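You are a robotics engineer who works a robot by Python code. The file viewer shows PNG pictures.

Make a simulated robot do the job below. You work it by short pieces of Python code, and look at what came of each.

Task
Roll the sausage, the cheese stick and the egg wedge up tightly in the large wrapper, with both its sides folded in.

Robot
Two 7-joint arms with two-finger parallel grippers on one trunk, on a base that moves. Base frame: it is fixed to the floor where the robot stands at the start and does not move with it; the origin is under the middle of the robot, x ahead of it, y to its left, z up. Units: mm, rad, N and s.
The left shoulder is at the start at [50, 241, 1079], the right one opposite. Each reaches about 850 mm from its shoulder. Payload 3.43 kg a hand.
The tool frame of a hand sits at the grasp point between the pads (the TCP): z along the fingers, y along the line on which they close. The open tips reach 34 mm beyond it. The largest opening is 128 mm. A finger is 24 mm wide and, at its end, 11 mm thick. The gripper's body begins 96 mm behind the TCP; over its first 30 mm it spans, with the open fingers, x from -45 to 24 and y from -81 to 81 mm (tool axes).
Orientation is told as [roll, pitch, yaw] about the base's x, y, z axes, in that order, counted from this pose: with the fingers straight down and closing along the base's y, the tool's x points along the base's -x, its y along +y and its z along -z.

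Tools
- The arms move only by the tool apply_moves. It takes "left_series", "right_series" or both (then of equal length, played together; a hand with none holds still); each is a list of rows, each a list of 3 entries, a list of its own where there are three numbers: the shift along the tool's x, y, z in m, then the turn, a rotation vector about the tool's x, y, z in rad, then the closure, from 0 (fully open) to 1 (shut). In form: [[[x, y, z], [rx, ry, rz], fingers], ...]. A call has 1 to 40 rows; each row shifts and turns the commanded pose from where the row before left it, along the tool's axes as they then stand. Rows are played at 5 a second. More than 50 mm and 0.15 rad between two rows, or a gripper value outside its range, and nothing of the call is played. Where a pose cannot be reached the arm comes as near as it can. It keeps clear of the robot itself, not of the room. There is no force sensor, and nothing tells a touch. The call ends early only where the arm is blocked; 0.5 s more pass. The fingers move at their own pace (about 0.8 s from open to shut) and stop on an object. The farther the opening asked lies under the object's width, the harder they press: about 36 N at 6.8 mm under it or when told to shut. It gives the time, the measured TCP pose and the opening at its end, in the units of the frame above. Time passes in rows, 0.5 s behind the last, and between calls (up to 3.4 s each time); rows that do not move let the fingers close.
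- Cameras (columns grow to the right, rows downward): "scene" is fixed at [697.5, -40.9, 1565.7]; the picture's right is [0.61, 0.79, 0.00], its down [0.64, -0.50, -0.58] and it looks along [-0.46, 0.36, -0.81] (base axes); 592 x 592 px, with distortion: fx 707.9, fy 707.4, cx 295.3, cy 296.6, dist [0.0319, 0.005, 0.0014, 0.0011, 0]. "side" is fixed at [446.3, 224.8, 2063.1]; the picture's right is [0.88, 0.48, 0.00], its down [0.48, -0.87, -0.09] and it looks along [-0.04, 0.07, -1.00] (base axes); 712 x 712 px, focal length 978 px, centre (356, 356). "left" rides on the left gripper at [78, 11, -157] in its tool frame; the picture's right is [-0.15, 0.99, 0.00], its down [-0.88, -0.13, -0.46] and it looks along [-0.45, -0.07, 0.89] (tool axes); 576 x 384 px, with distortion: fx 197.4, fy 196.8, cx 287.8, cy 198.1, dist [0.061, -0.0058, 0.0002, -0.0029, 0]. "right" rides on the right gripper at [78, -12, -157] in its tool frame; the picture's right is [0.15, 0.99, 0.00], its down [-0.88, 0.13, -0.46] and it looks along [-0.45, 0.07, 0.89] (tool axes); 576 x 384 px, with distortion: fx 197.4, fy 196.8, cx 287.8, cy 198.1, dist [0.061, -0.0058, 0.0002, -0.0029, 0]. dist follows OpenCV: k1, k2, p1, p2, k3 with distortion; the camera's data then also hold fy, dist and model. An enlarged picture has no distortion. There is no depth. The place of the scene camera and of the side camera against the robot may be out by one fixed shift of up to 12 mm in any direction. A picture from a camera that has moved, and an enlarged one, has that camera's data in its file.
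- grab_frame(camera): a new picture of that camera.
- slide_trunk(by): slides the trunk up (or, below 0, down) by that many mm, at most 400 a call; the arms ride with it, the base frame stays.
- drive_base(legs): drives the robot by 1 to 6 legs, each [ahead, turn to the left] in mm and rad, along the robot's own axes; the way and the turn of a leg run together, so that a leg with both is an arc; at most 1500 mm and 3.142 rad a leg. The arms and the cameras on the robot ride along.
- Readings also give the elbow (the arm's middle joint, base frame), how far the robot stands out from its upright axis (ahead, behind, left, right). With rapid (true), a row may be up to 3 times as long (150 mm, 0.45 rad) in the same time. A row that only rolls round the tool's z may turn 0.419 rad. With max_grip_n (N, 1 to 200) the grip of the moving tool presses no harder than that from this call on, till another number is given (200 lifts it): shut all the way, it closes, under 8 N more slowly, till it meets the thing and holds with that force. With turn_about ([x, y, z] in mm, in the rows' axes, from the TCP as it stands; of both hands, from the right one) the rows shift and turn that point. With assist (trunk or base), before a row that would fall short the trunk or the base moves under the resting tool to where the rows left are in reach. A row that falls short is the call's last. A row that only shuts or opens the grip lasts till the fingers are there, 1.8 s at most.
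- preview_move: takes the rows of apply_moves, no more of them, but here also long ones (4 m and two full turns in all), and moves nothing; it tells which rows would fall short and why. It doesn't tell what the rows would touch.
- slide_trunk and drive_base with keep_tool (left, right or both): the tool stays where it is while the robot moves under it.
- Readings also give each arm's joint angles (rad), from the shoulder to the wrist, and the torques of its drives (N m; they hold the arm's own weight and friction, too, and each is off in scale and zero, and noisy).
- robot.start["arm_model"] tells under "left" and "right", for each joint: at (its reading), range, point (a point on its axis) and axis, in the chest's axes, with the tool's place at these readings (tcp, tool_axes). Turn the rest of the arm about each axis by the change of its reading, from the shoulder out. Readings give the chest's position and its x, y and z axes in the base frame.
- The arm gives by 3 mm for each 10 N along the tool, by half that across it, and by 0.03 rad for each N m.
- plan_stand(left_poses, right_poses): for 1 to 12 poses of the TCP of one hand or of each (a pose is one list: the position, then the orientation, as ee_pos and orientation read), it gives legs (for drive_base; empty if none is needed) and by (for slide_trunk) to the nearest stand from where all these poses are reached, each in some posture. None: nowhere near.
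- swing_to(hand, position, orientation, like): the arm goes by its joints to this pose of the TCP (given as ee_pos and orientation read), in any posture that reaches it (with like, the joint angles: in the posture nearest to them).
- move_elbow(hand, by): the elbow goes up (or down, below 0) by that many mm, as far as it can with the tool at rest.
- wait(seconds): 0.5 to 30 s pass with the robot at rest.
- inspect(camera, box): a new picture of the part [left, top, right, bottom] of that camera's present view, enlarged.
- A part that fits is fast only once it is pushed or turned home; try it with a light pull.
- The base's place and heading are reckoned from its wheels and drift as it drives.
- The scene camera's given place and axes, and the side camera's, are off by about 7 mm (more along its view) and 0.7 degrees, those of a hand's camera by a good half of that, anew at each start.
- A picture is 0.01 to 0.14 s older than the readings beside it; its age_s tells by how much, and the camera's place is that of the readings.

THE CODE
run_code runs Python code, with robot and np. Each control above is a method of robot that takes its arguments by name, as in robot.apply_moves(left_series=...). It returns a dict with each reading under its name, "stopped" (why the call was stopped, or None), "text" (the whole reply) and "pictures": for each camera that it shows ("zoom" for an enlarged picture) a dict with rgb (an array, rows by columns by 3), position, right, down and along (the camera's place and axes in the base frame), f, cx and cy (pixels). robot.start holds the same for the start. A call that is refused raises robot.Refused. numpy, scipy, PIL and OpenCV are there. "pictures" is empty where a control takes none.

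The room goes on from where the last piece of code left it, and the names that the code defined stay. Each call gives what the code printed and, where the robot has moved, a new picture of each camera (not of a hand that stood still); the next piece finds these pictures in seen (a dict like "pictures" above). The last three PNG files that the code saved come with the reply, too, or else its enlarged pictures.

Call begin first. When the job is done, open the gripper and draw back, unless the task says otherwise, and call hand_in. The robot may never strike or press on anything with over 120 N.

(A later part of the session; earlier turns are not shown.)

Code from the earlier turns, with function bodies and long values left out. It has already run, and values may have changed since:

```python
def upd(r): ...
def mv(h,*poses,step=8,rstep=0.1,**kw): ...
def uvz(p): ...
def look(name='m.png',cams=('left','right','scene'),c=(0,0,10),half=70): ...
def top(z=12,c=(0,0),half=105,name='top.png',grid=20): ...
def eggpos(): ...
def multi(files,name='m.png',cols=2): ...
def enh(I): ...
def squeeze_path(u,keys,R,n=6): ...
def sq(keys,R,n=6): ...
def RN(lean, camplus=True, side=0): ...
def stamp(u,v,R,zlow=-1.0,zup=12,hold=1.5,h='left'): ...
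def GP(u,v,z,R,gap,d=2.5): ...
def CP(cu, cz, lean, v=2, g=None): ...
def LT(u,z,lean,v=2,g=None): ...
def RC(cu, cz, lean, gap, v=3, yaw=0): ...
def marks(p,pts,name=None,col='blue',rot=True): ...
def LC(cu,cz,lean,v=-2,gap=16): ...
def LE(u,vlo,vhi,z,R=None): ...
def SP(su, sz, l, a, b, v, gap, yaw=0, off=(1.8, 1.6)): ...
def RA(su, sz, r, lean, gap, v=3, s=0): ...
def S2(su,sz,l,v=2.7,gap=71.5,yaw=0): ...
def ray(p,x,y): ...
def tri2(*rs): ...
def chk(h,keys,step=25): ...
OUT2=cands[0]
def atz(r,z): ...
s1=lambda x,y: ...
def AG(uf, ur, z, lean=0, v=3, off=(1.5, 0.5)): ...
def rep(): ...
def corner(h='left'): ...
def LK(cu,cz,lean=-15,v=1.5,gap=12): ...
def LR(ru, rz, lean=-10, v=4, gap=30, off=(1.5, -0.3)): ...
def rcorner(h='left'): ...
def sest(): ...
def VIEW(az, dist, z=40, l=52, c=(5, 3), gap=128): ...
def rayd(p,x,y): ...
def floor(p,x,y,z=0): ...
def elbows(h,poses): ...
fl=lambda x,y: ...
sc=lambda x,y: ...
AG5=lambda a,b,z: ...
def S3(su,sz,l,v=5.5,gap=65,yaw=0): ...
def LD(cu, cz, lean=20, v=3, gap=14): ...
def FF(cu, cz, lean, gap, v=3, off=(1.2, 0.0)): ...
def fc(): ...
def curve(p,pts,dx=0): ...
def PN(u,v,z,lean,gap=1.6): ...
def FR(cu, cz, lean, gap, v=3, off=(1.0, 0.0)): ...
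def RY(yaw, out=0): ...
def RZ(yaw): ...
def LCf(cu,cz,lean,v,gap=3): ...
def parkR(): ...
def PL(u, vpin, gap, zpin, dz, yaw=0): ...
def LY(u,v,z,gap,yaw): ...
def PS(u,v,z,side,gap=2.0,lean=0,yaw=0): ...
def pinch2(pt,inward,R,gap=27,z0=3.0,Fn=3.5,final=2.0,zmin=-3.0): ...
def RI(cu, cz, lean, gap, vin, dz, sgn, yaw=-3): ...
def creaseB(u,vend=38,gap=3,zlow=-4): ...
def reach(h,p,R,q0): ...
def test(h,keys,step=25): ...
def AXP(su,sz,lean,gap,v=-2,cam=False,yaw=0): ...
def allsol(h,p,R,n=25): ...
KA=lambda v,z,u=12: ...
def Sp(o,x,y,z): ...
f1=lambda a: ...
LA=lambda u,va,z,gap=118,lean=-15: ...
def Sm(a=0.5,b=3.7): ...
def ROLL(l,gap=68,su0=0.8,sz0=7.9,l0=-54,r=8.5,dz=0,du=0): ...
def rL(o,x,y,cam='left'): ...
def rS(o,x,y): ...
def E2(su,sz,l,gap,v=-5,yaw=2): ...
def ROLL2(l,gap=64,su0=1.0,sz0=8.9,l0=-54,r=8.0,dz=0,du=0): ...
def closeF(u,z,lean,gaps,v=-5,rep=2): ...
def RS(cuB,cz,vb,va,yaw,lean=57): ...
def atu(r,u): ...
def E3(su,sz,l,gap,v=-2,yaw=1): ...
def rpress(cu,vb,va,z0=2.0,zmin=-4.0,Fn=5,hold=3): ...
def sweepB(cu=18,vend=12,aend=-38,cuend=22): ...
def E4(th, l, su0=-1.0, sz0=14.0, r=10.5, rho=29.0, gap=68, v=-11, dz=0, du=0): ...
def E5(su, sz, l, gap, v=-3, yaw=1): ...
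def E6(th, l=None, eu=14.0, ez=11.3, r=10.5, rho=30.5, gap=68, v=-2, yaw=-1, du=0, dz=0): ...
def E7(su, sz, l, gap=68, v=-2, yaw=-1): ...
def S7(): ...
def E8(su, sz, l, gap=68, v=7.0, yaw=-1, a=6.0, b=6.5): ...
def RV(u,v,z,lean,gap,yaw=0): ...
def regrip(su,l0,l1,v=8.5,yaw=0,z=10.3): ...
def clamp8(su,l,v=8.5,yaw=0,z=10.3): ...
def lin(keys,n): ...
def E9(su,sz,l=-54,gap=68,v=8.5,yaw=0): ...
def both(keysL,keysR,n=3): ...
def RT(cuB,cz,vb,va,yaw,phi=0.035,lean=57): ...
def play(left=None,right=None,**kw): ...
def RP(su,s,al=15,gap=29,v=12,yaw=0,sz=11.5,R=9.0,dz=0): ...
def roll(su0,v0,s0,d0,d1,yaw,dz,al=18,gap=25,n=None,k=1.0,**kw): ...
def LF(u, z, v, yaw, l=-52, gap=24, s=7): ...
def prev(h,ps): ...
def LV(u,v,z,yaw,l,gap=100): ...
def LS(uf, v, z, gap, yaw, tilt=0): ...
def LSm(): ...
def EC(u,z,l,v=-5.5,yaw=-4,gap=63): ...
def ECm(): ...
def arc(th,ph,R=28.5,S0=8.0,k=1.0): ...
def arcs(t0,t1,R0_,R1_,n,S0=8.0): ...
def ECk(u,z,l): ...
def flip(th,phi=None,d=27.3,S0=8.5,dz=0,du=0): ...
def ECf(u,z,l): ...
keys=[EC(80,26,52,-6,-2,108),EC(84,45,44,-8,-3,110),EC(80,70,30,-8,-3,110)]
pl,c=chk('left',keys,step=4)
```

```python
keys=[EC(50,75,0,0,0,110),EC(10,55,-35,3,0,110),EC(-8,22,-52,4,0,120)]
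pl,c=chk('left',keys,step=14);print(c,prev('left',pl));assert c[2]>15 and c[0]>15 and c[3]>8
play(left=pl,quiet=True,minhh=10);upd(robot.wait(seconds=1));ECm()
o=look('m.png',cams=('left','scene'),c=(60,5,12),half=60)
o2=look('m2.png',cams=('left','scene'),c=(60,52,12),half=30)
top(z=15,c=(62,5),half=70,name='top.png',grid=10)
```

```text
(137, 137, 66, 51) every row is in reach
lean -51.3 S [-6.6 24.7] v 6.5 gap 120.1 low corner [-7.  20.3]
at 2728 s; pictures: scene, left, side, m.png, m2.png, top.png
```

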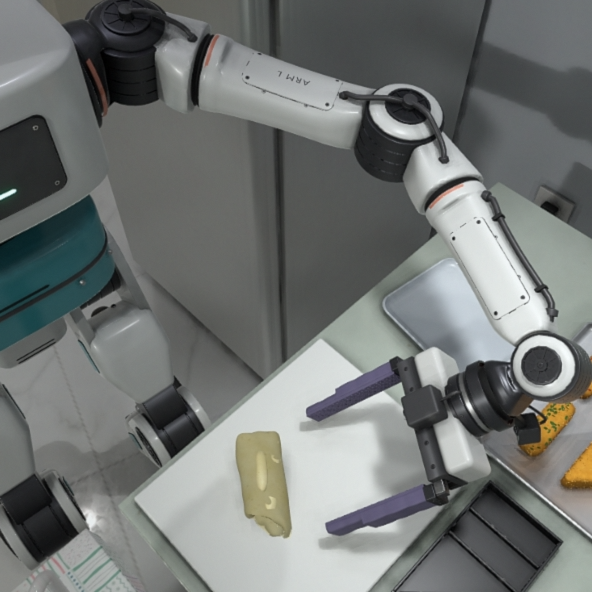

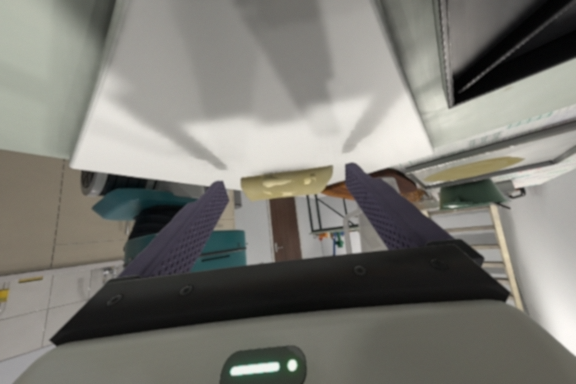

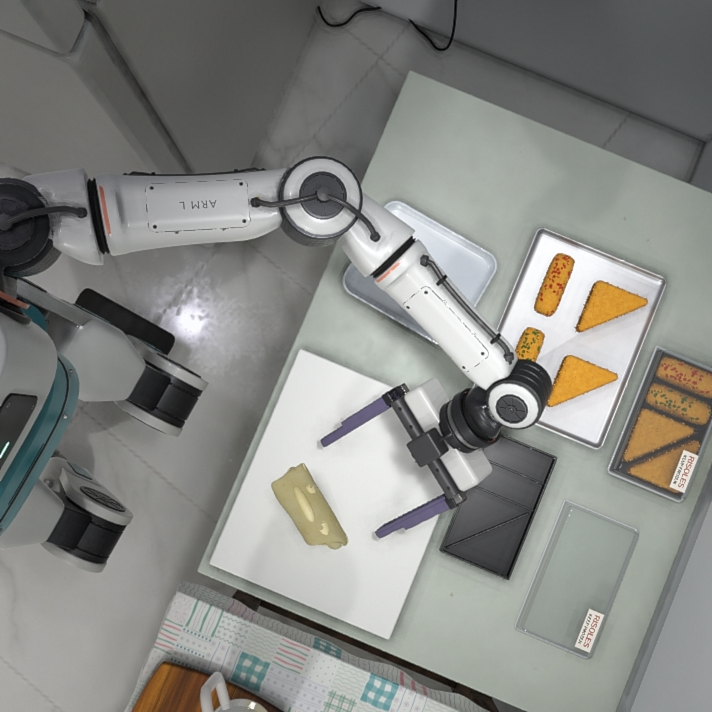

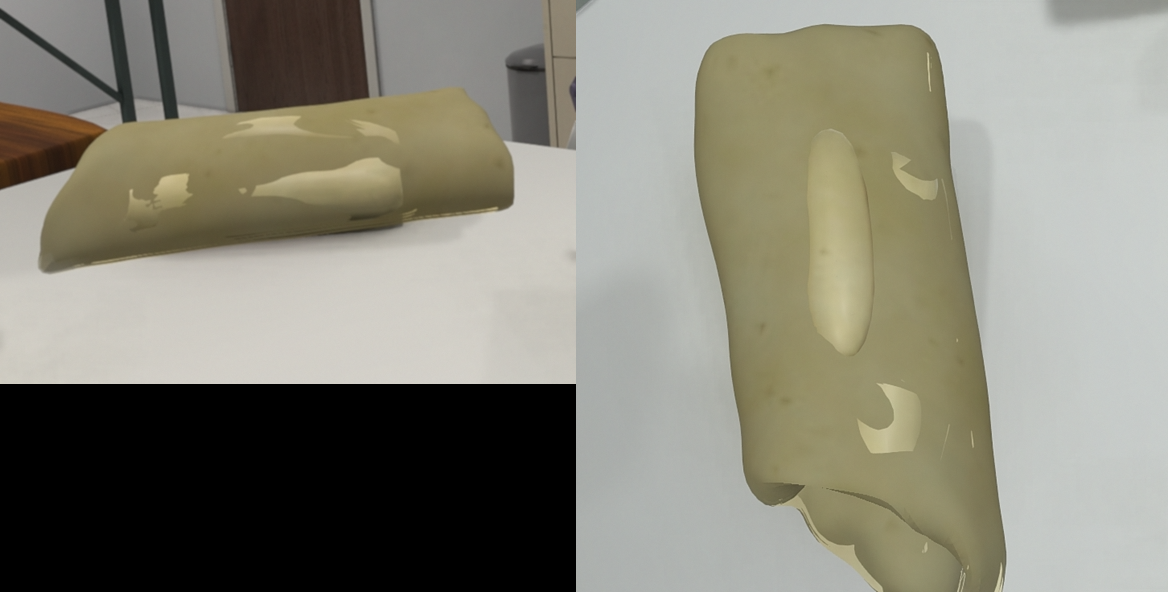

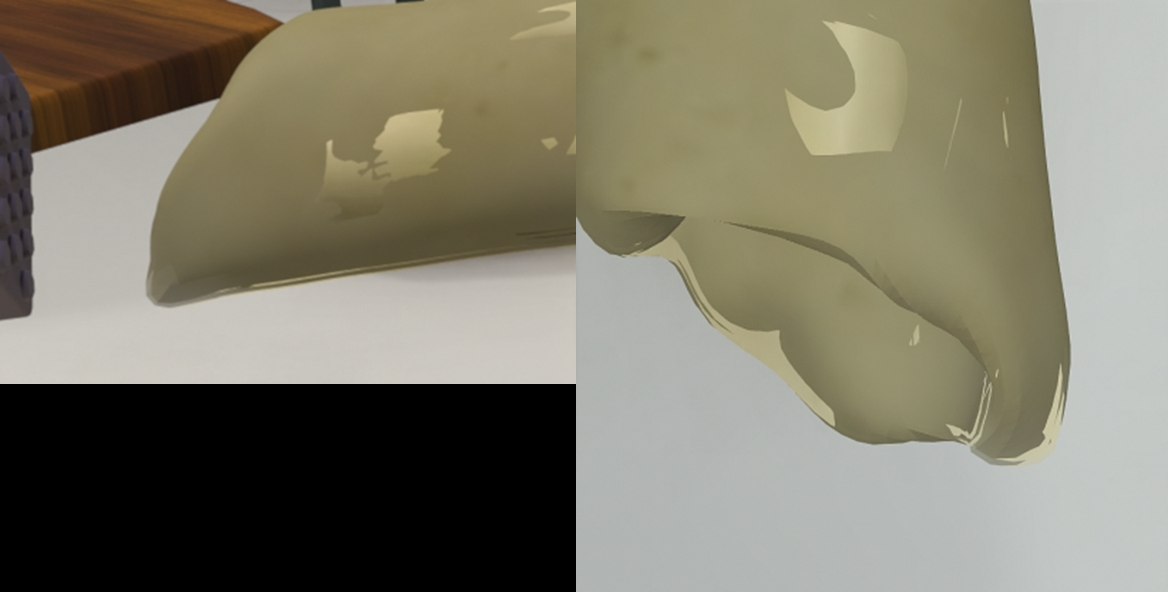

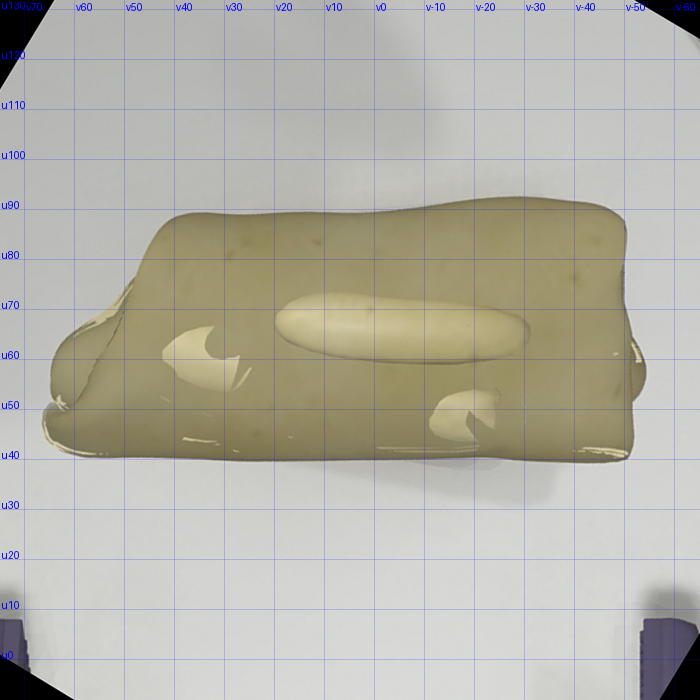

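```python
print('egg top',tri2(rL(o,280,120),rS(o,576+(840-576)*768/592,245*768/592)))
print('rear bottom',[atz(rL(o,x,y),0.5) for x,y in ((45,270),(200,247),(330,234),(400,227),(510,209))])
ps,c=chk('right',OUT2[::-1][1:]+[RC(172,30,55,90,v=0,yaw=-10)],step=22);print(c,prev('right',ps))
assert c[0]>15 and c[2]>15 and c[1]>15
play(right=ps,quiet=True,minhh=10);upd(robot.wait(seconds=1))
o=look('m.png',cams=('left','right','scene'),c=(62,5,12),half=62)
```

```text
egg top (array([65.4,  2. , 30.1]), [2.0, 2.0])
rear bottom [array([56.2, 68.6,  0.5]), array([57.5, 28.8,  0.5]), array([53.7, -4.8,  0.5]), array([ 51.7, -22.7,   0.5]), array([ 53.8, -52.2,   0.5])]
(130, 143, 28, 54) every row is in reach
at 2734 s; pictures: scene, right, side, m.png
```

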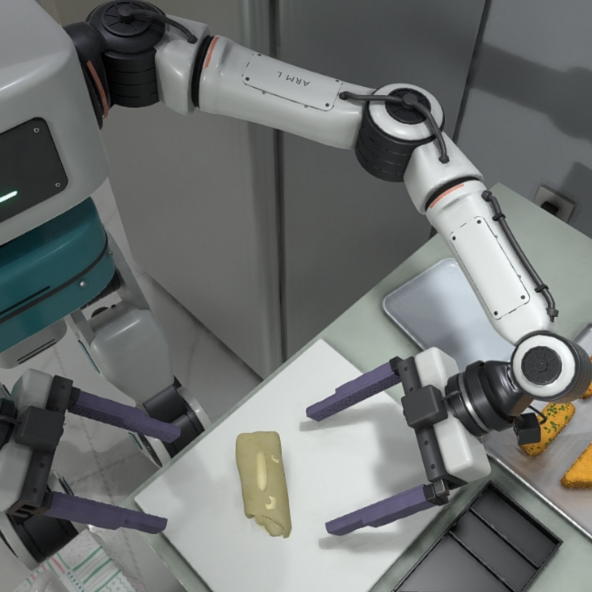

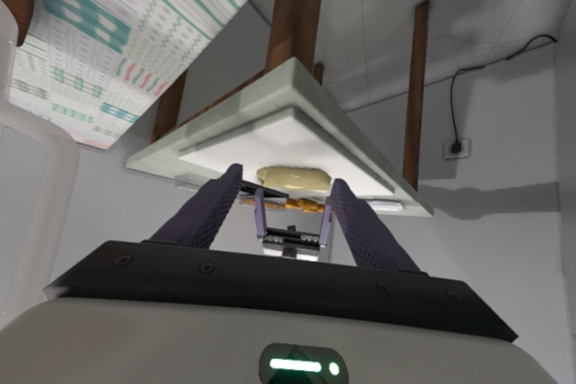

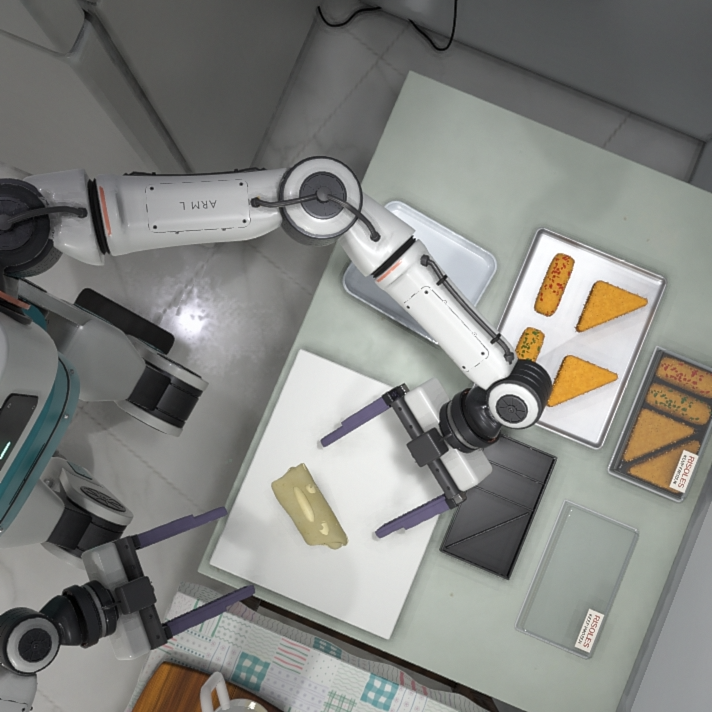

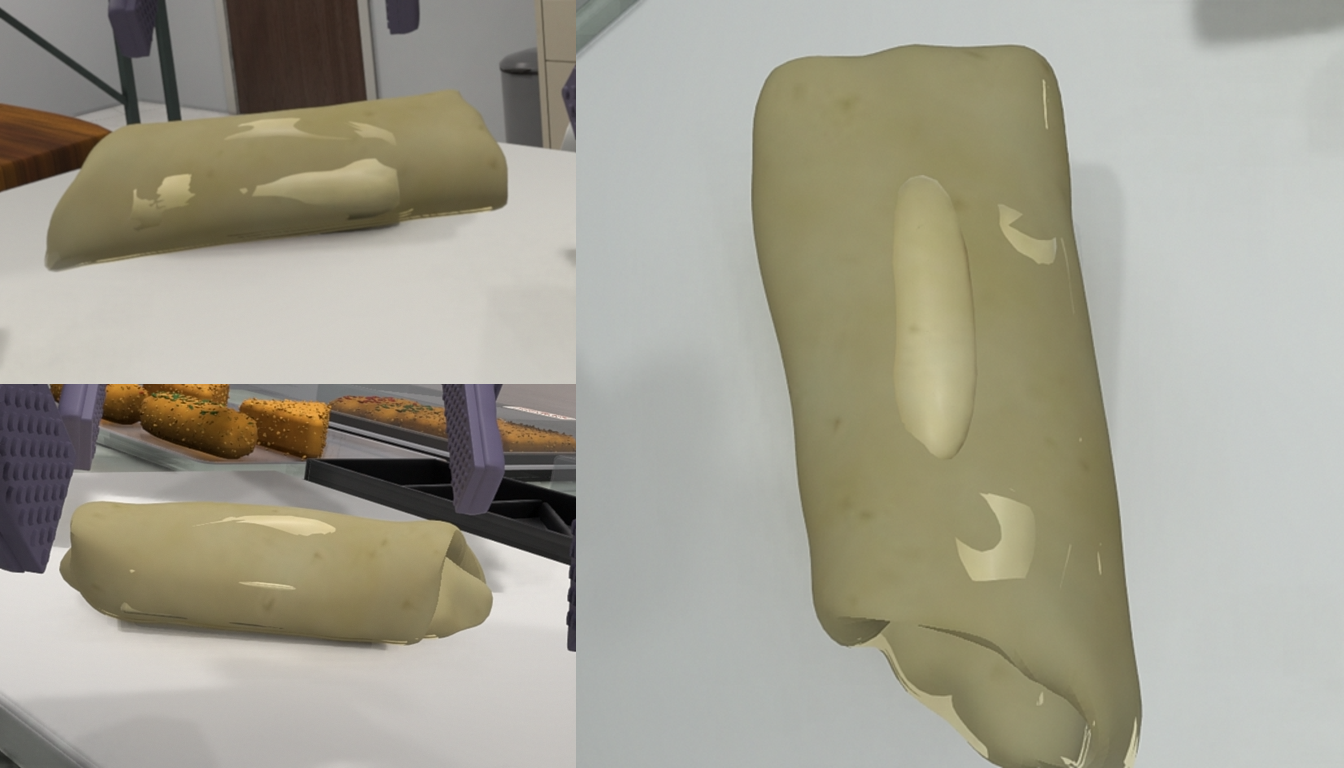

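```python
print('egg top',tri2(rL(o,272,125),rL(o,265,522,'right'),rS(o,935,330)))
for yaw,l in ((90,-15),(90,-25),(70,-30),(55,-35)):
    y=np.radians(yaw)
    keys=[LV(0,-10,70,yaw/3,-30,110),LV(30,-60,70,yaw*0.7,l*0.7,110),LV(63-45*np.cos(y),-52-45*np.sin(y),32,yaw,l,120)]
    ps,c=chk('left',keys,step=18);E=elbows('left',ps)
    k=keys[-1]
    print(yaw,l,c,prev('left',ps)[:60],E[:,0].min().round(),E[-1].round(),'cam',uvz(k[0]+k[1]@np.array([78,11,-157])).round())
```

```text
egg top (array([65.9,  1.2, 27.4]), [4.9, 4.2, 1.0])
90 -15 (297, 37, 211, 68) every row is in reach 222.0 [ 229.  492. 1117.] cam [  51. -222.  195.]
90 -25 (318, 38, 232, 68) left hand would fall short: row 19 (row 19: joint 4 at its e 192.0 [ 202.  467. 1226.] cam [  51. -248.  171.]
70 -30 (346, 64, 252, 71) every row is in reach 132.0 [ 132.  541. 1081.] cam [ -19. -244.  157.]
55 -35 (359, 83, 261, 75) every row is in reach 113.0 [ 113.  545. 1076.] cam [ -72. -225.  143.]
at 2734 s; pictures: scene, side
```

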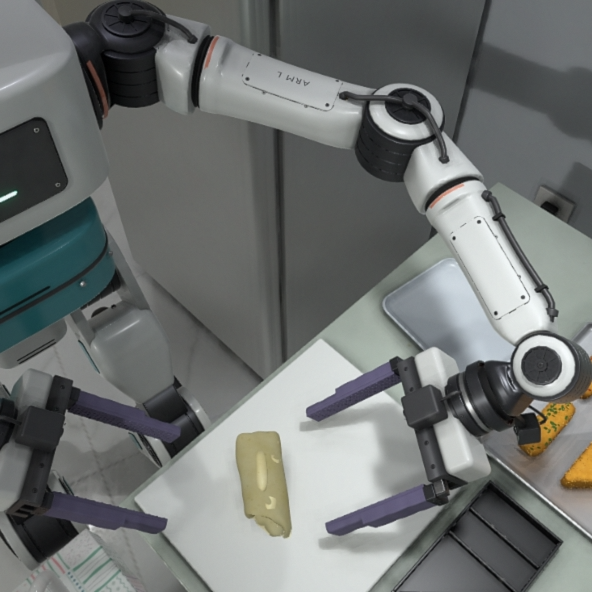

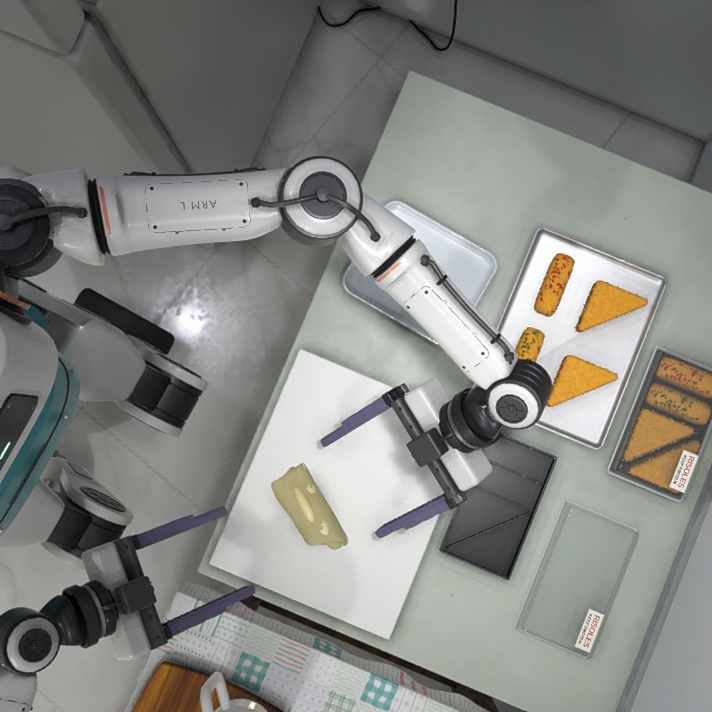

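```python
keys=[LV(0,-10,70,30,-30,110),LV(30,-60,70,63,-12,110),LV(63,-97,32,90,-15,120)]
ps,c=chk('left',keys,step=18);print(c,elbows('left',ps)[:,0].min())
play(left=ps,quiet=True,minhh=10);upd(robot.wait(seconds=1))
o=look('m.png',cams=('left','scene'),c=(64,-45,14),half=36)
o2=look('m2.png',cams=('left','scene'),c=(64,0,14),half=65)
```

```text
(297, 37, 211, 68) 219.79766362519462
at 2739 s; pictures: scene, left, side, m.png, m2.png
```

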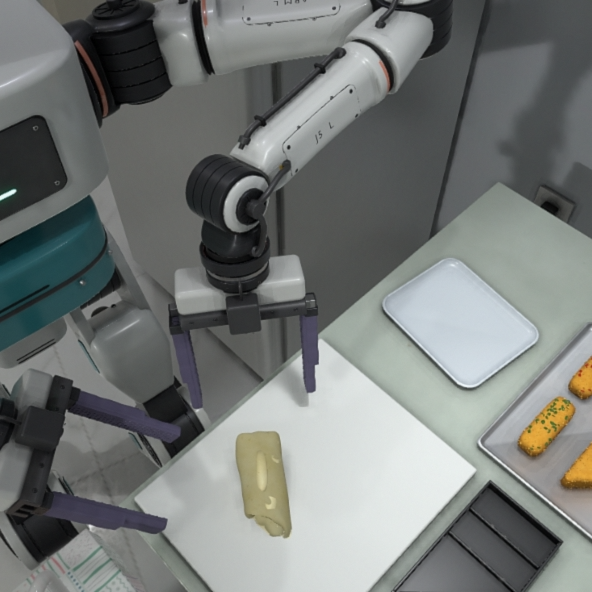

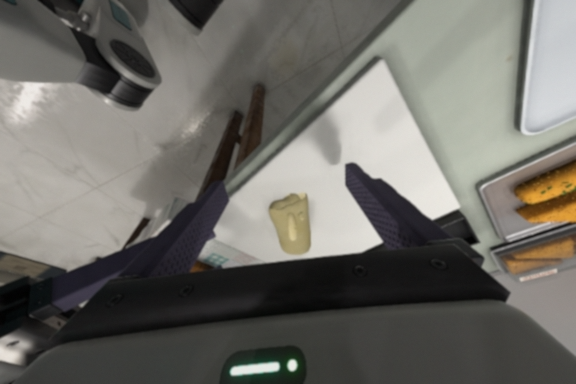

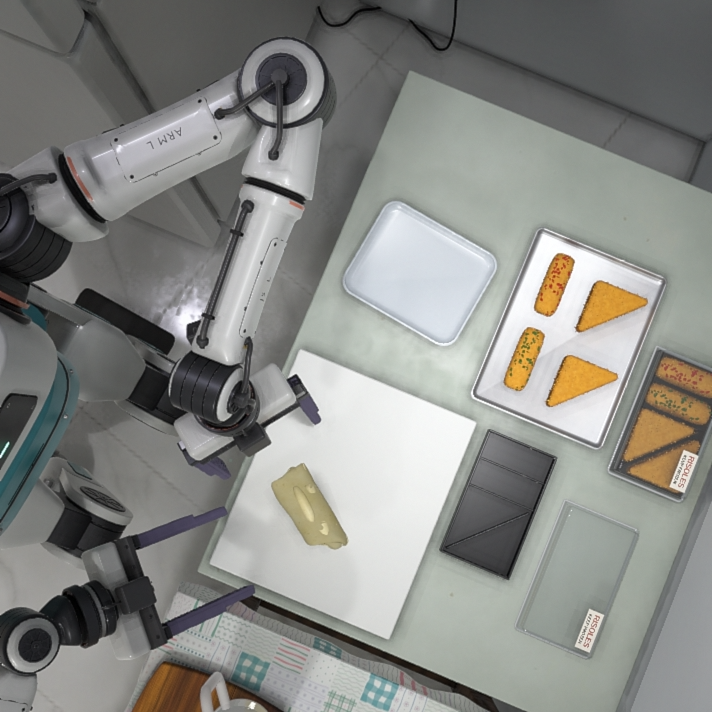

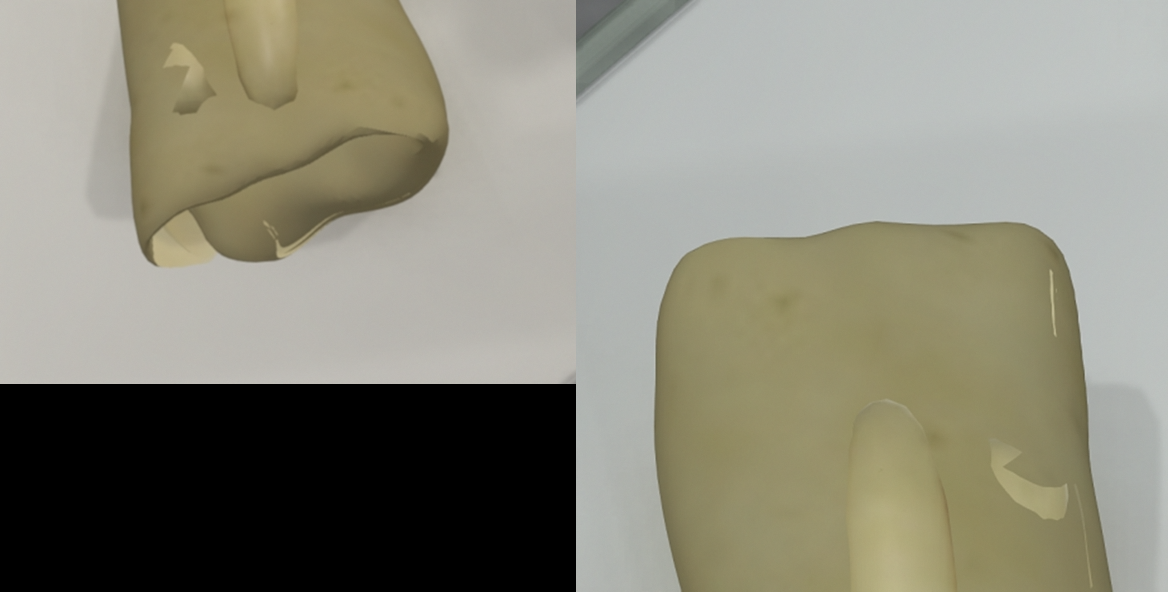

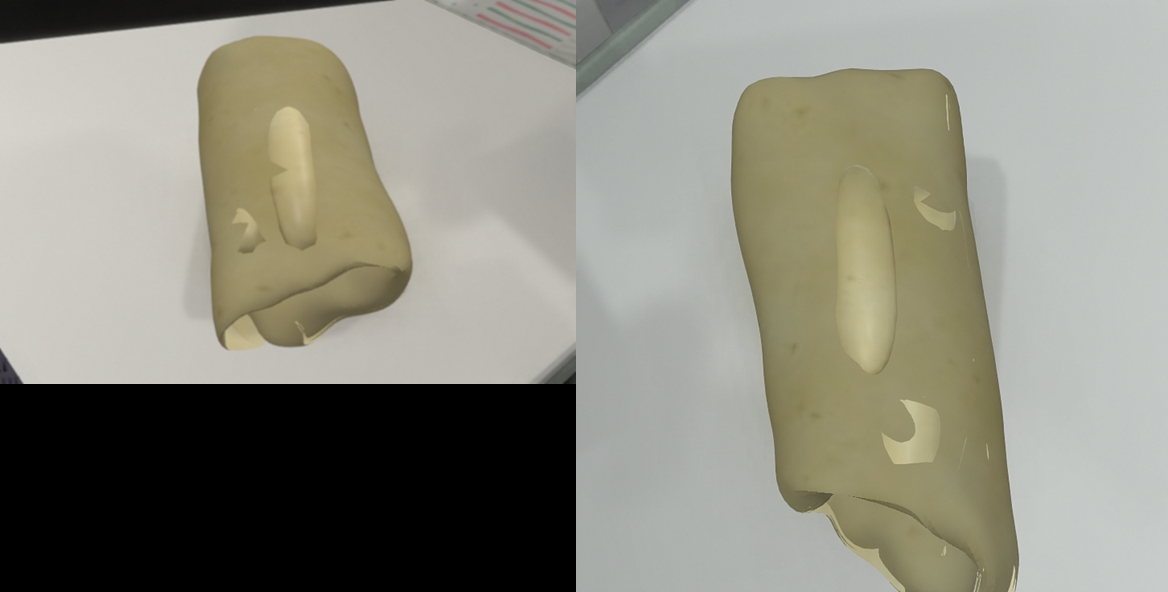

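```python
keys=[LV(50,-60,70,60,-10,124),LV(50,3,60,0,-10,128),LV(51,4,34,0,-10,128)]
ps,c=chk('left',keys,step=14);print(c,prev('left',ps))
play(left=ps,quiet=True,minhh=10,max_grip_n=4);upd(robot.wait(seconds=1));Sm(0,0)
o=look('m.png',cams=('left','right','scene'),c=(58,6,14),half=72)
```

```text
(242, 37, 163, 152) every row is in reach
lean -9.5 S [50.7 34.3] v 7.7 gap 126.1 low corner [38.9 32.3]
at 2745 s; pictures: scene, left, side, m.png
```

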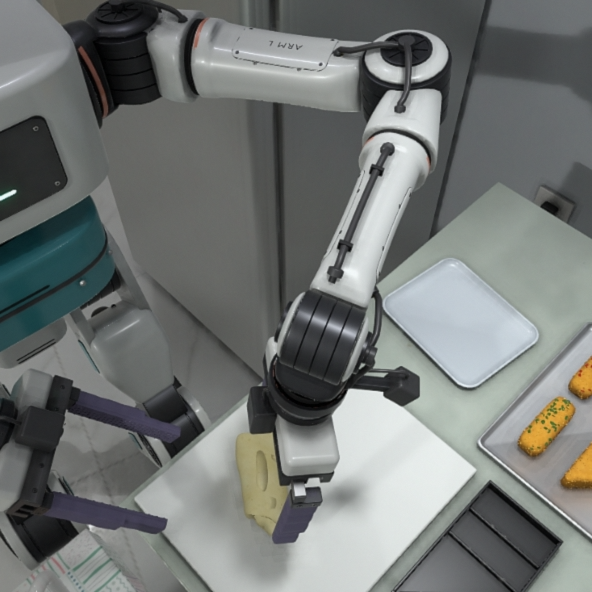

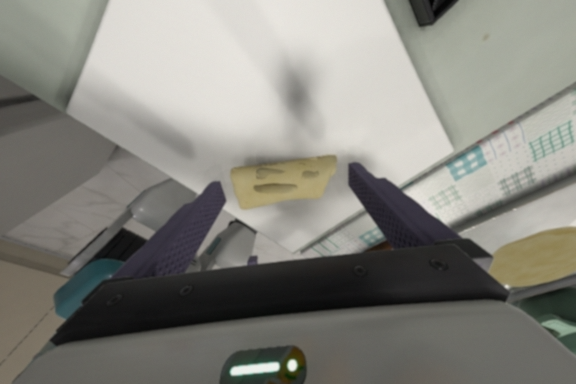

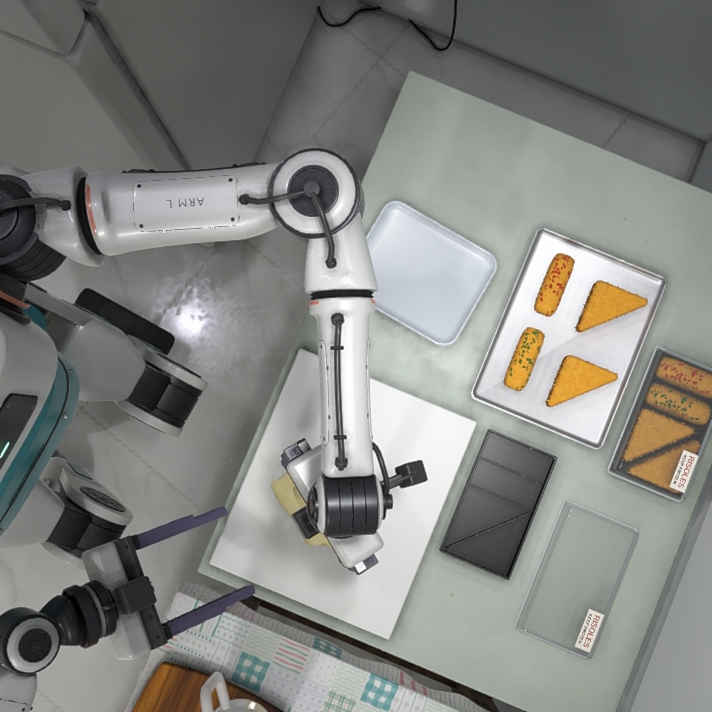

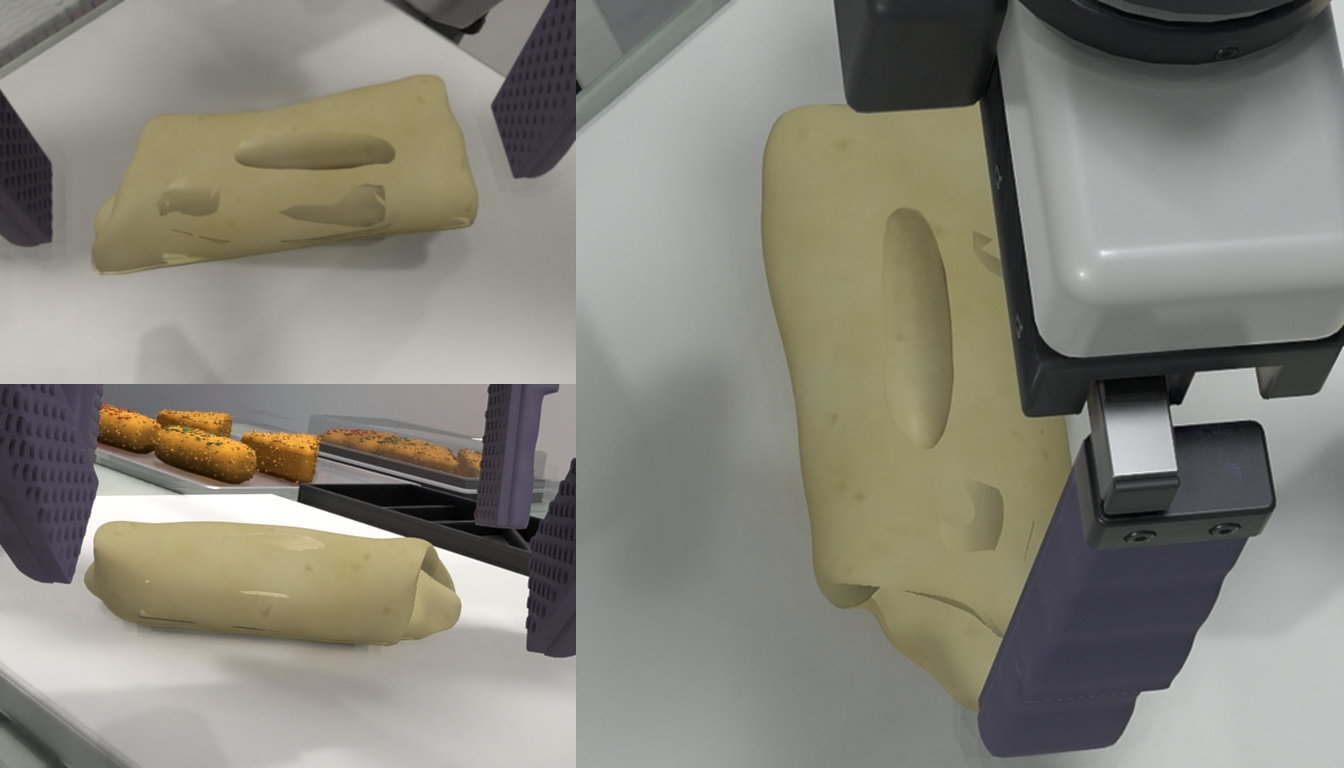

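```python
mv('left',LV(51.5,2.7,18,0,-10,128),step=3,quiet=True);upd(robot.wait(seconds=0.5));Sm(0,0)
mv('left',LV(52,2.7,4.5,0,-10,128),step=2,quiet=True);upd(robot.wait(seconds=0.5));Sm(0,0)
o=look('m1.png',cams=('left','right','scene'),c=(58,6,14),half=72)
for g,v in ((121,2.7),(115,1.7),(109,-0.5)):
    mv('left',LV(52,v,4.5,0,-10,g),quiet=True);upd(robot.wait(seconds=1.0))
Sm(0,0)
o=look('m.png',cams=('left','right','scene'),c=(58,6,14),half=72)
```

```text
lean -9.5 S [49.4 21.1] v 7.1 gap 126.1 low corner [37.6 19.1]
lean -9.5 S [51.1  7.6] v 6.8 gap 126.1 low corner [39.2  5.6]
lean -9.5 S [51.6  7.7] v 2.0 gap 109.2 low corner [39.7  5.7]
at 2759 s; pictures: scene, left, side, m1.png, m.png
```

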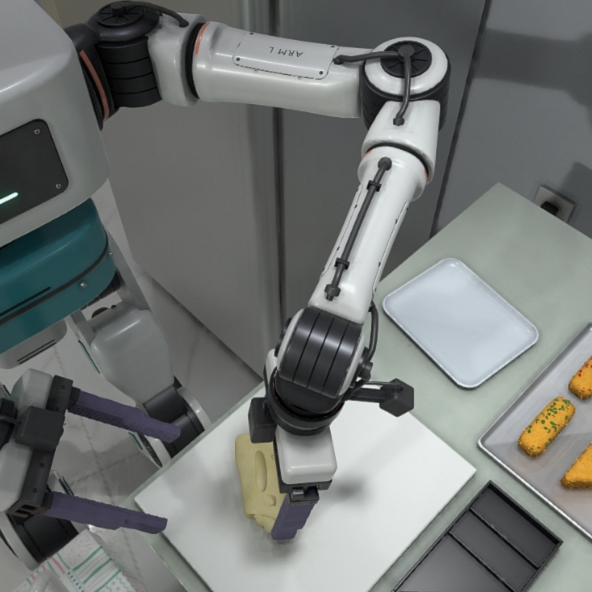

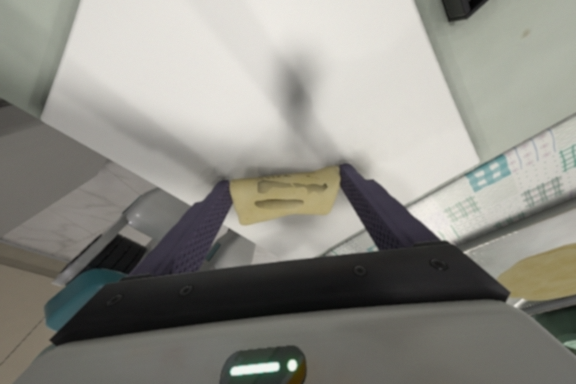

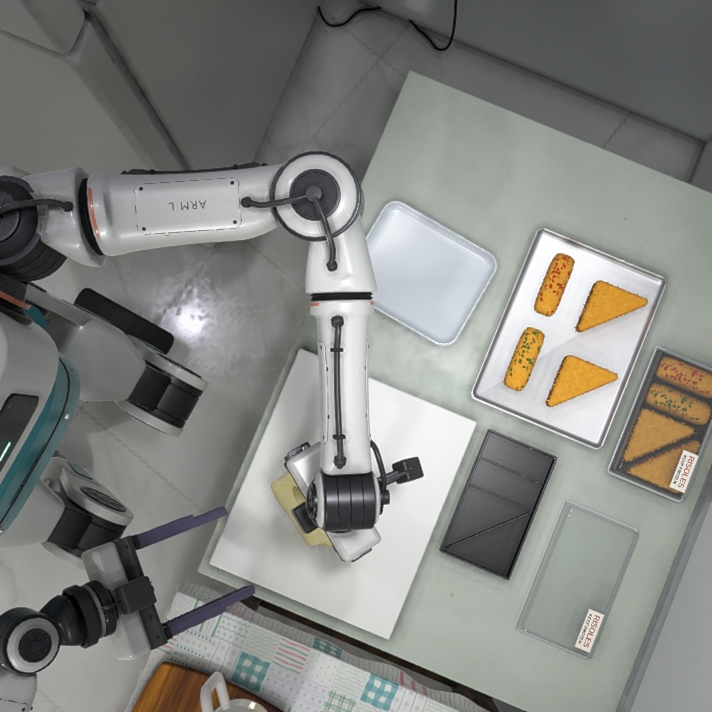

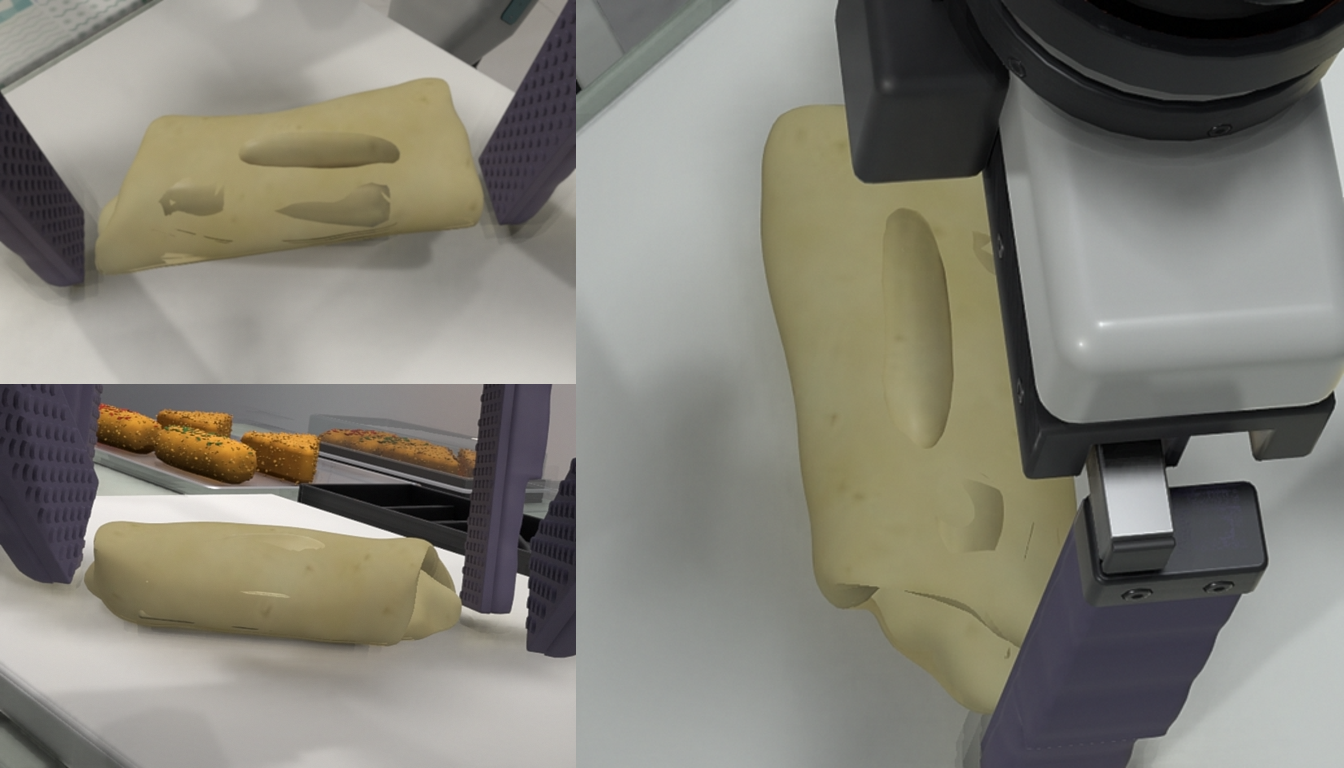

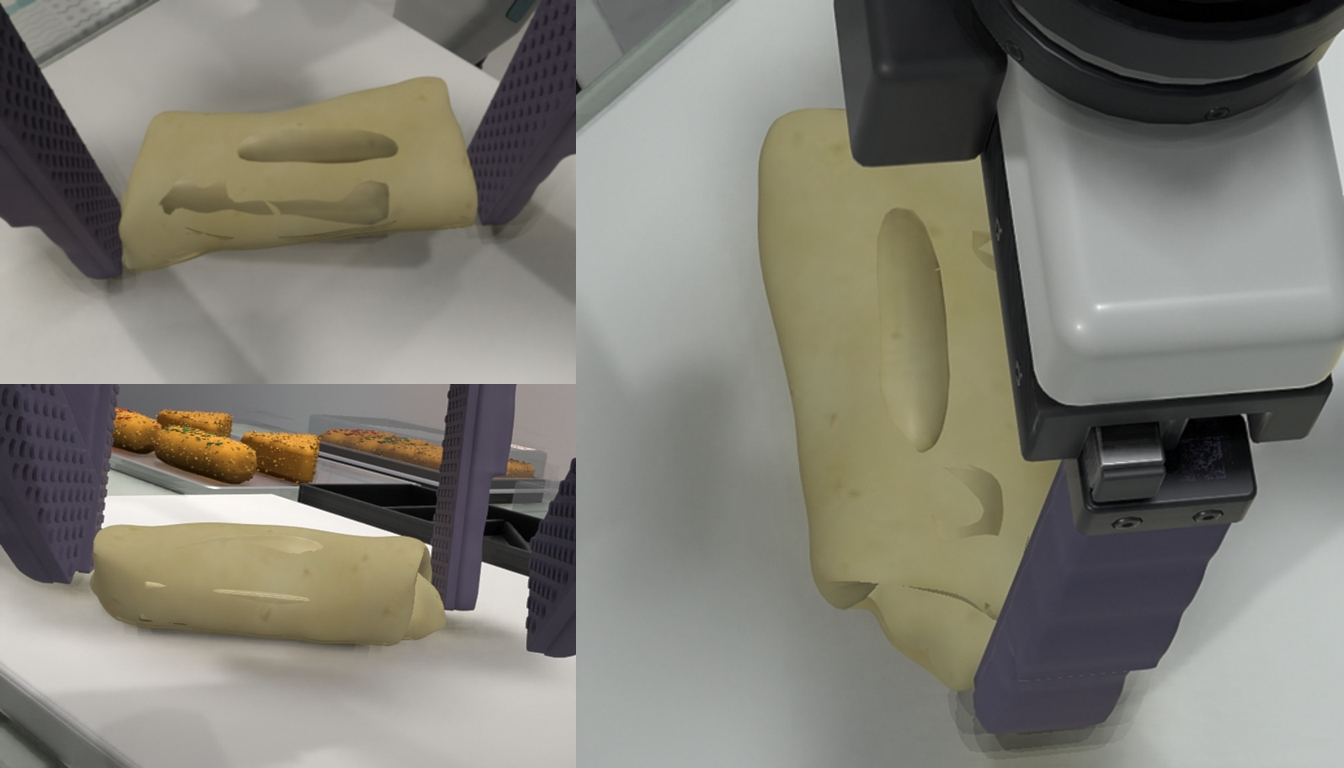

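```python
mv('left',LV(53,-2.5,4.0,0,-10,103),quiet=True);upd(robot.wait(seconds=1.2));Sm(0,0)
o=look('m1.png',cams=('left','right','scene'),c=(58,6,14),half=72)
upd(robot.wait(seconds=6))
for g,v in ((109,-0.5),(116,1.2),(127,2.0)):
    mv('left',LV(53,v,4.5,0,-10,g),quiet=True);upd(robot.wait(seconds=1.0))
mv('left',LV(50,2,40,0,-12,127),step=4,quiet=True)
ps,c=chk('left',[EC(10,50,-35,3,0,120),EC(-8,22,-52,4,0,120)],step=14);print(c)
play(left=ps,quiet=True,minhh=10);upd(robot.wait(seconds=1))
o=look('m.png',cams=('left','right','scene'),c=(62,6,14),half=68)
top(z=15,c=(62,5),half=70,name='top.png',grid=10)
```

```text
lean -9.5 S [50.2  8.1] v 0.7 gap 103.3 low corner [38.4  6.1]
(274, 94, 190, 51)
at 2786 s; pictures: scene, left, side, m1.png, m.png, top.png
```

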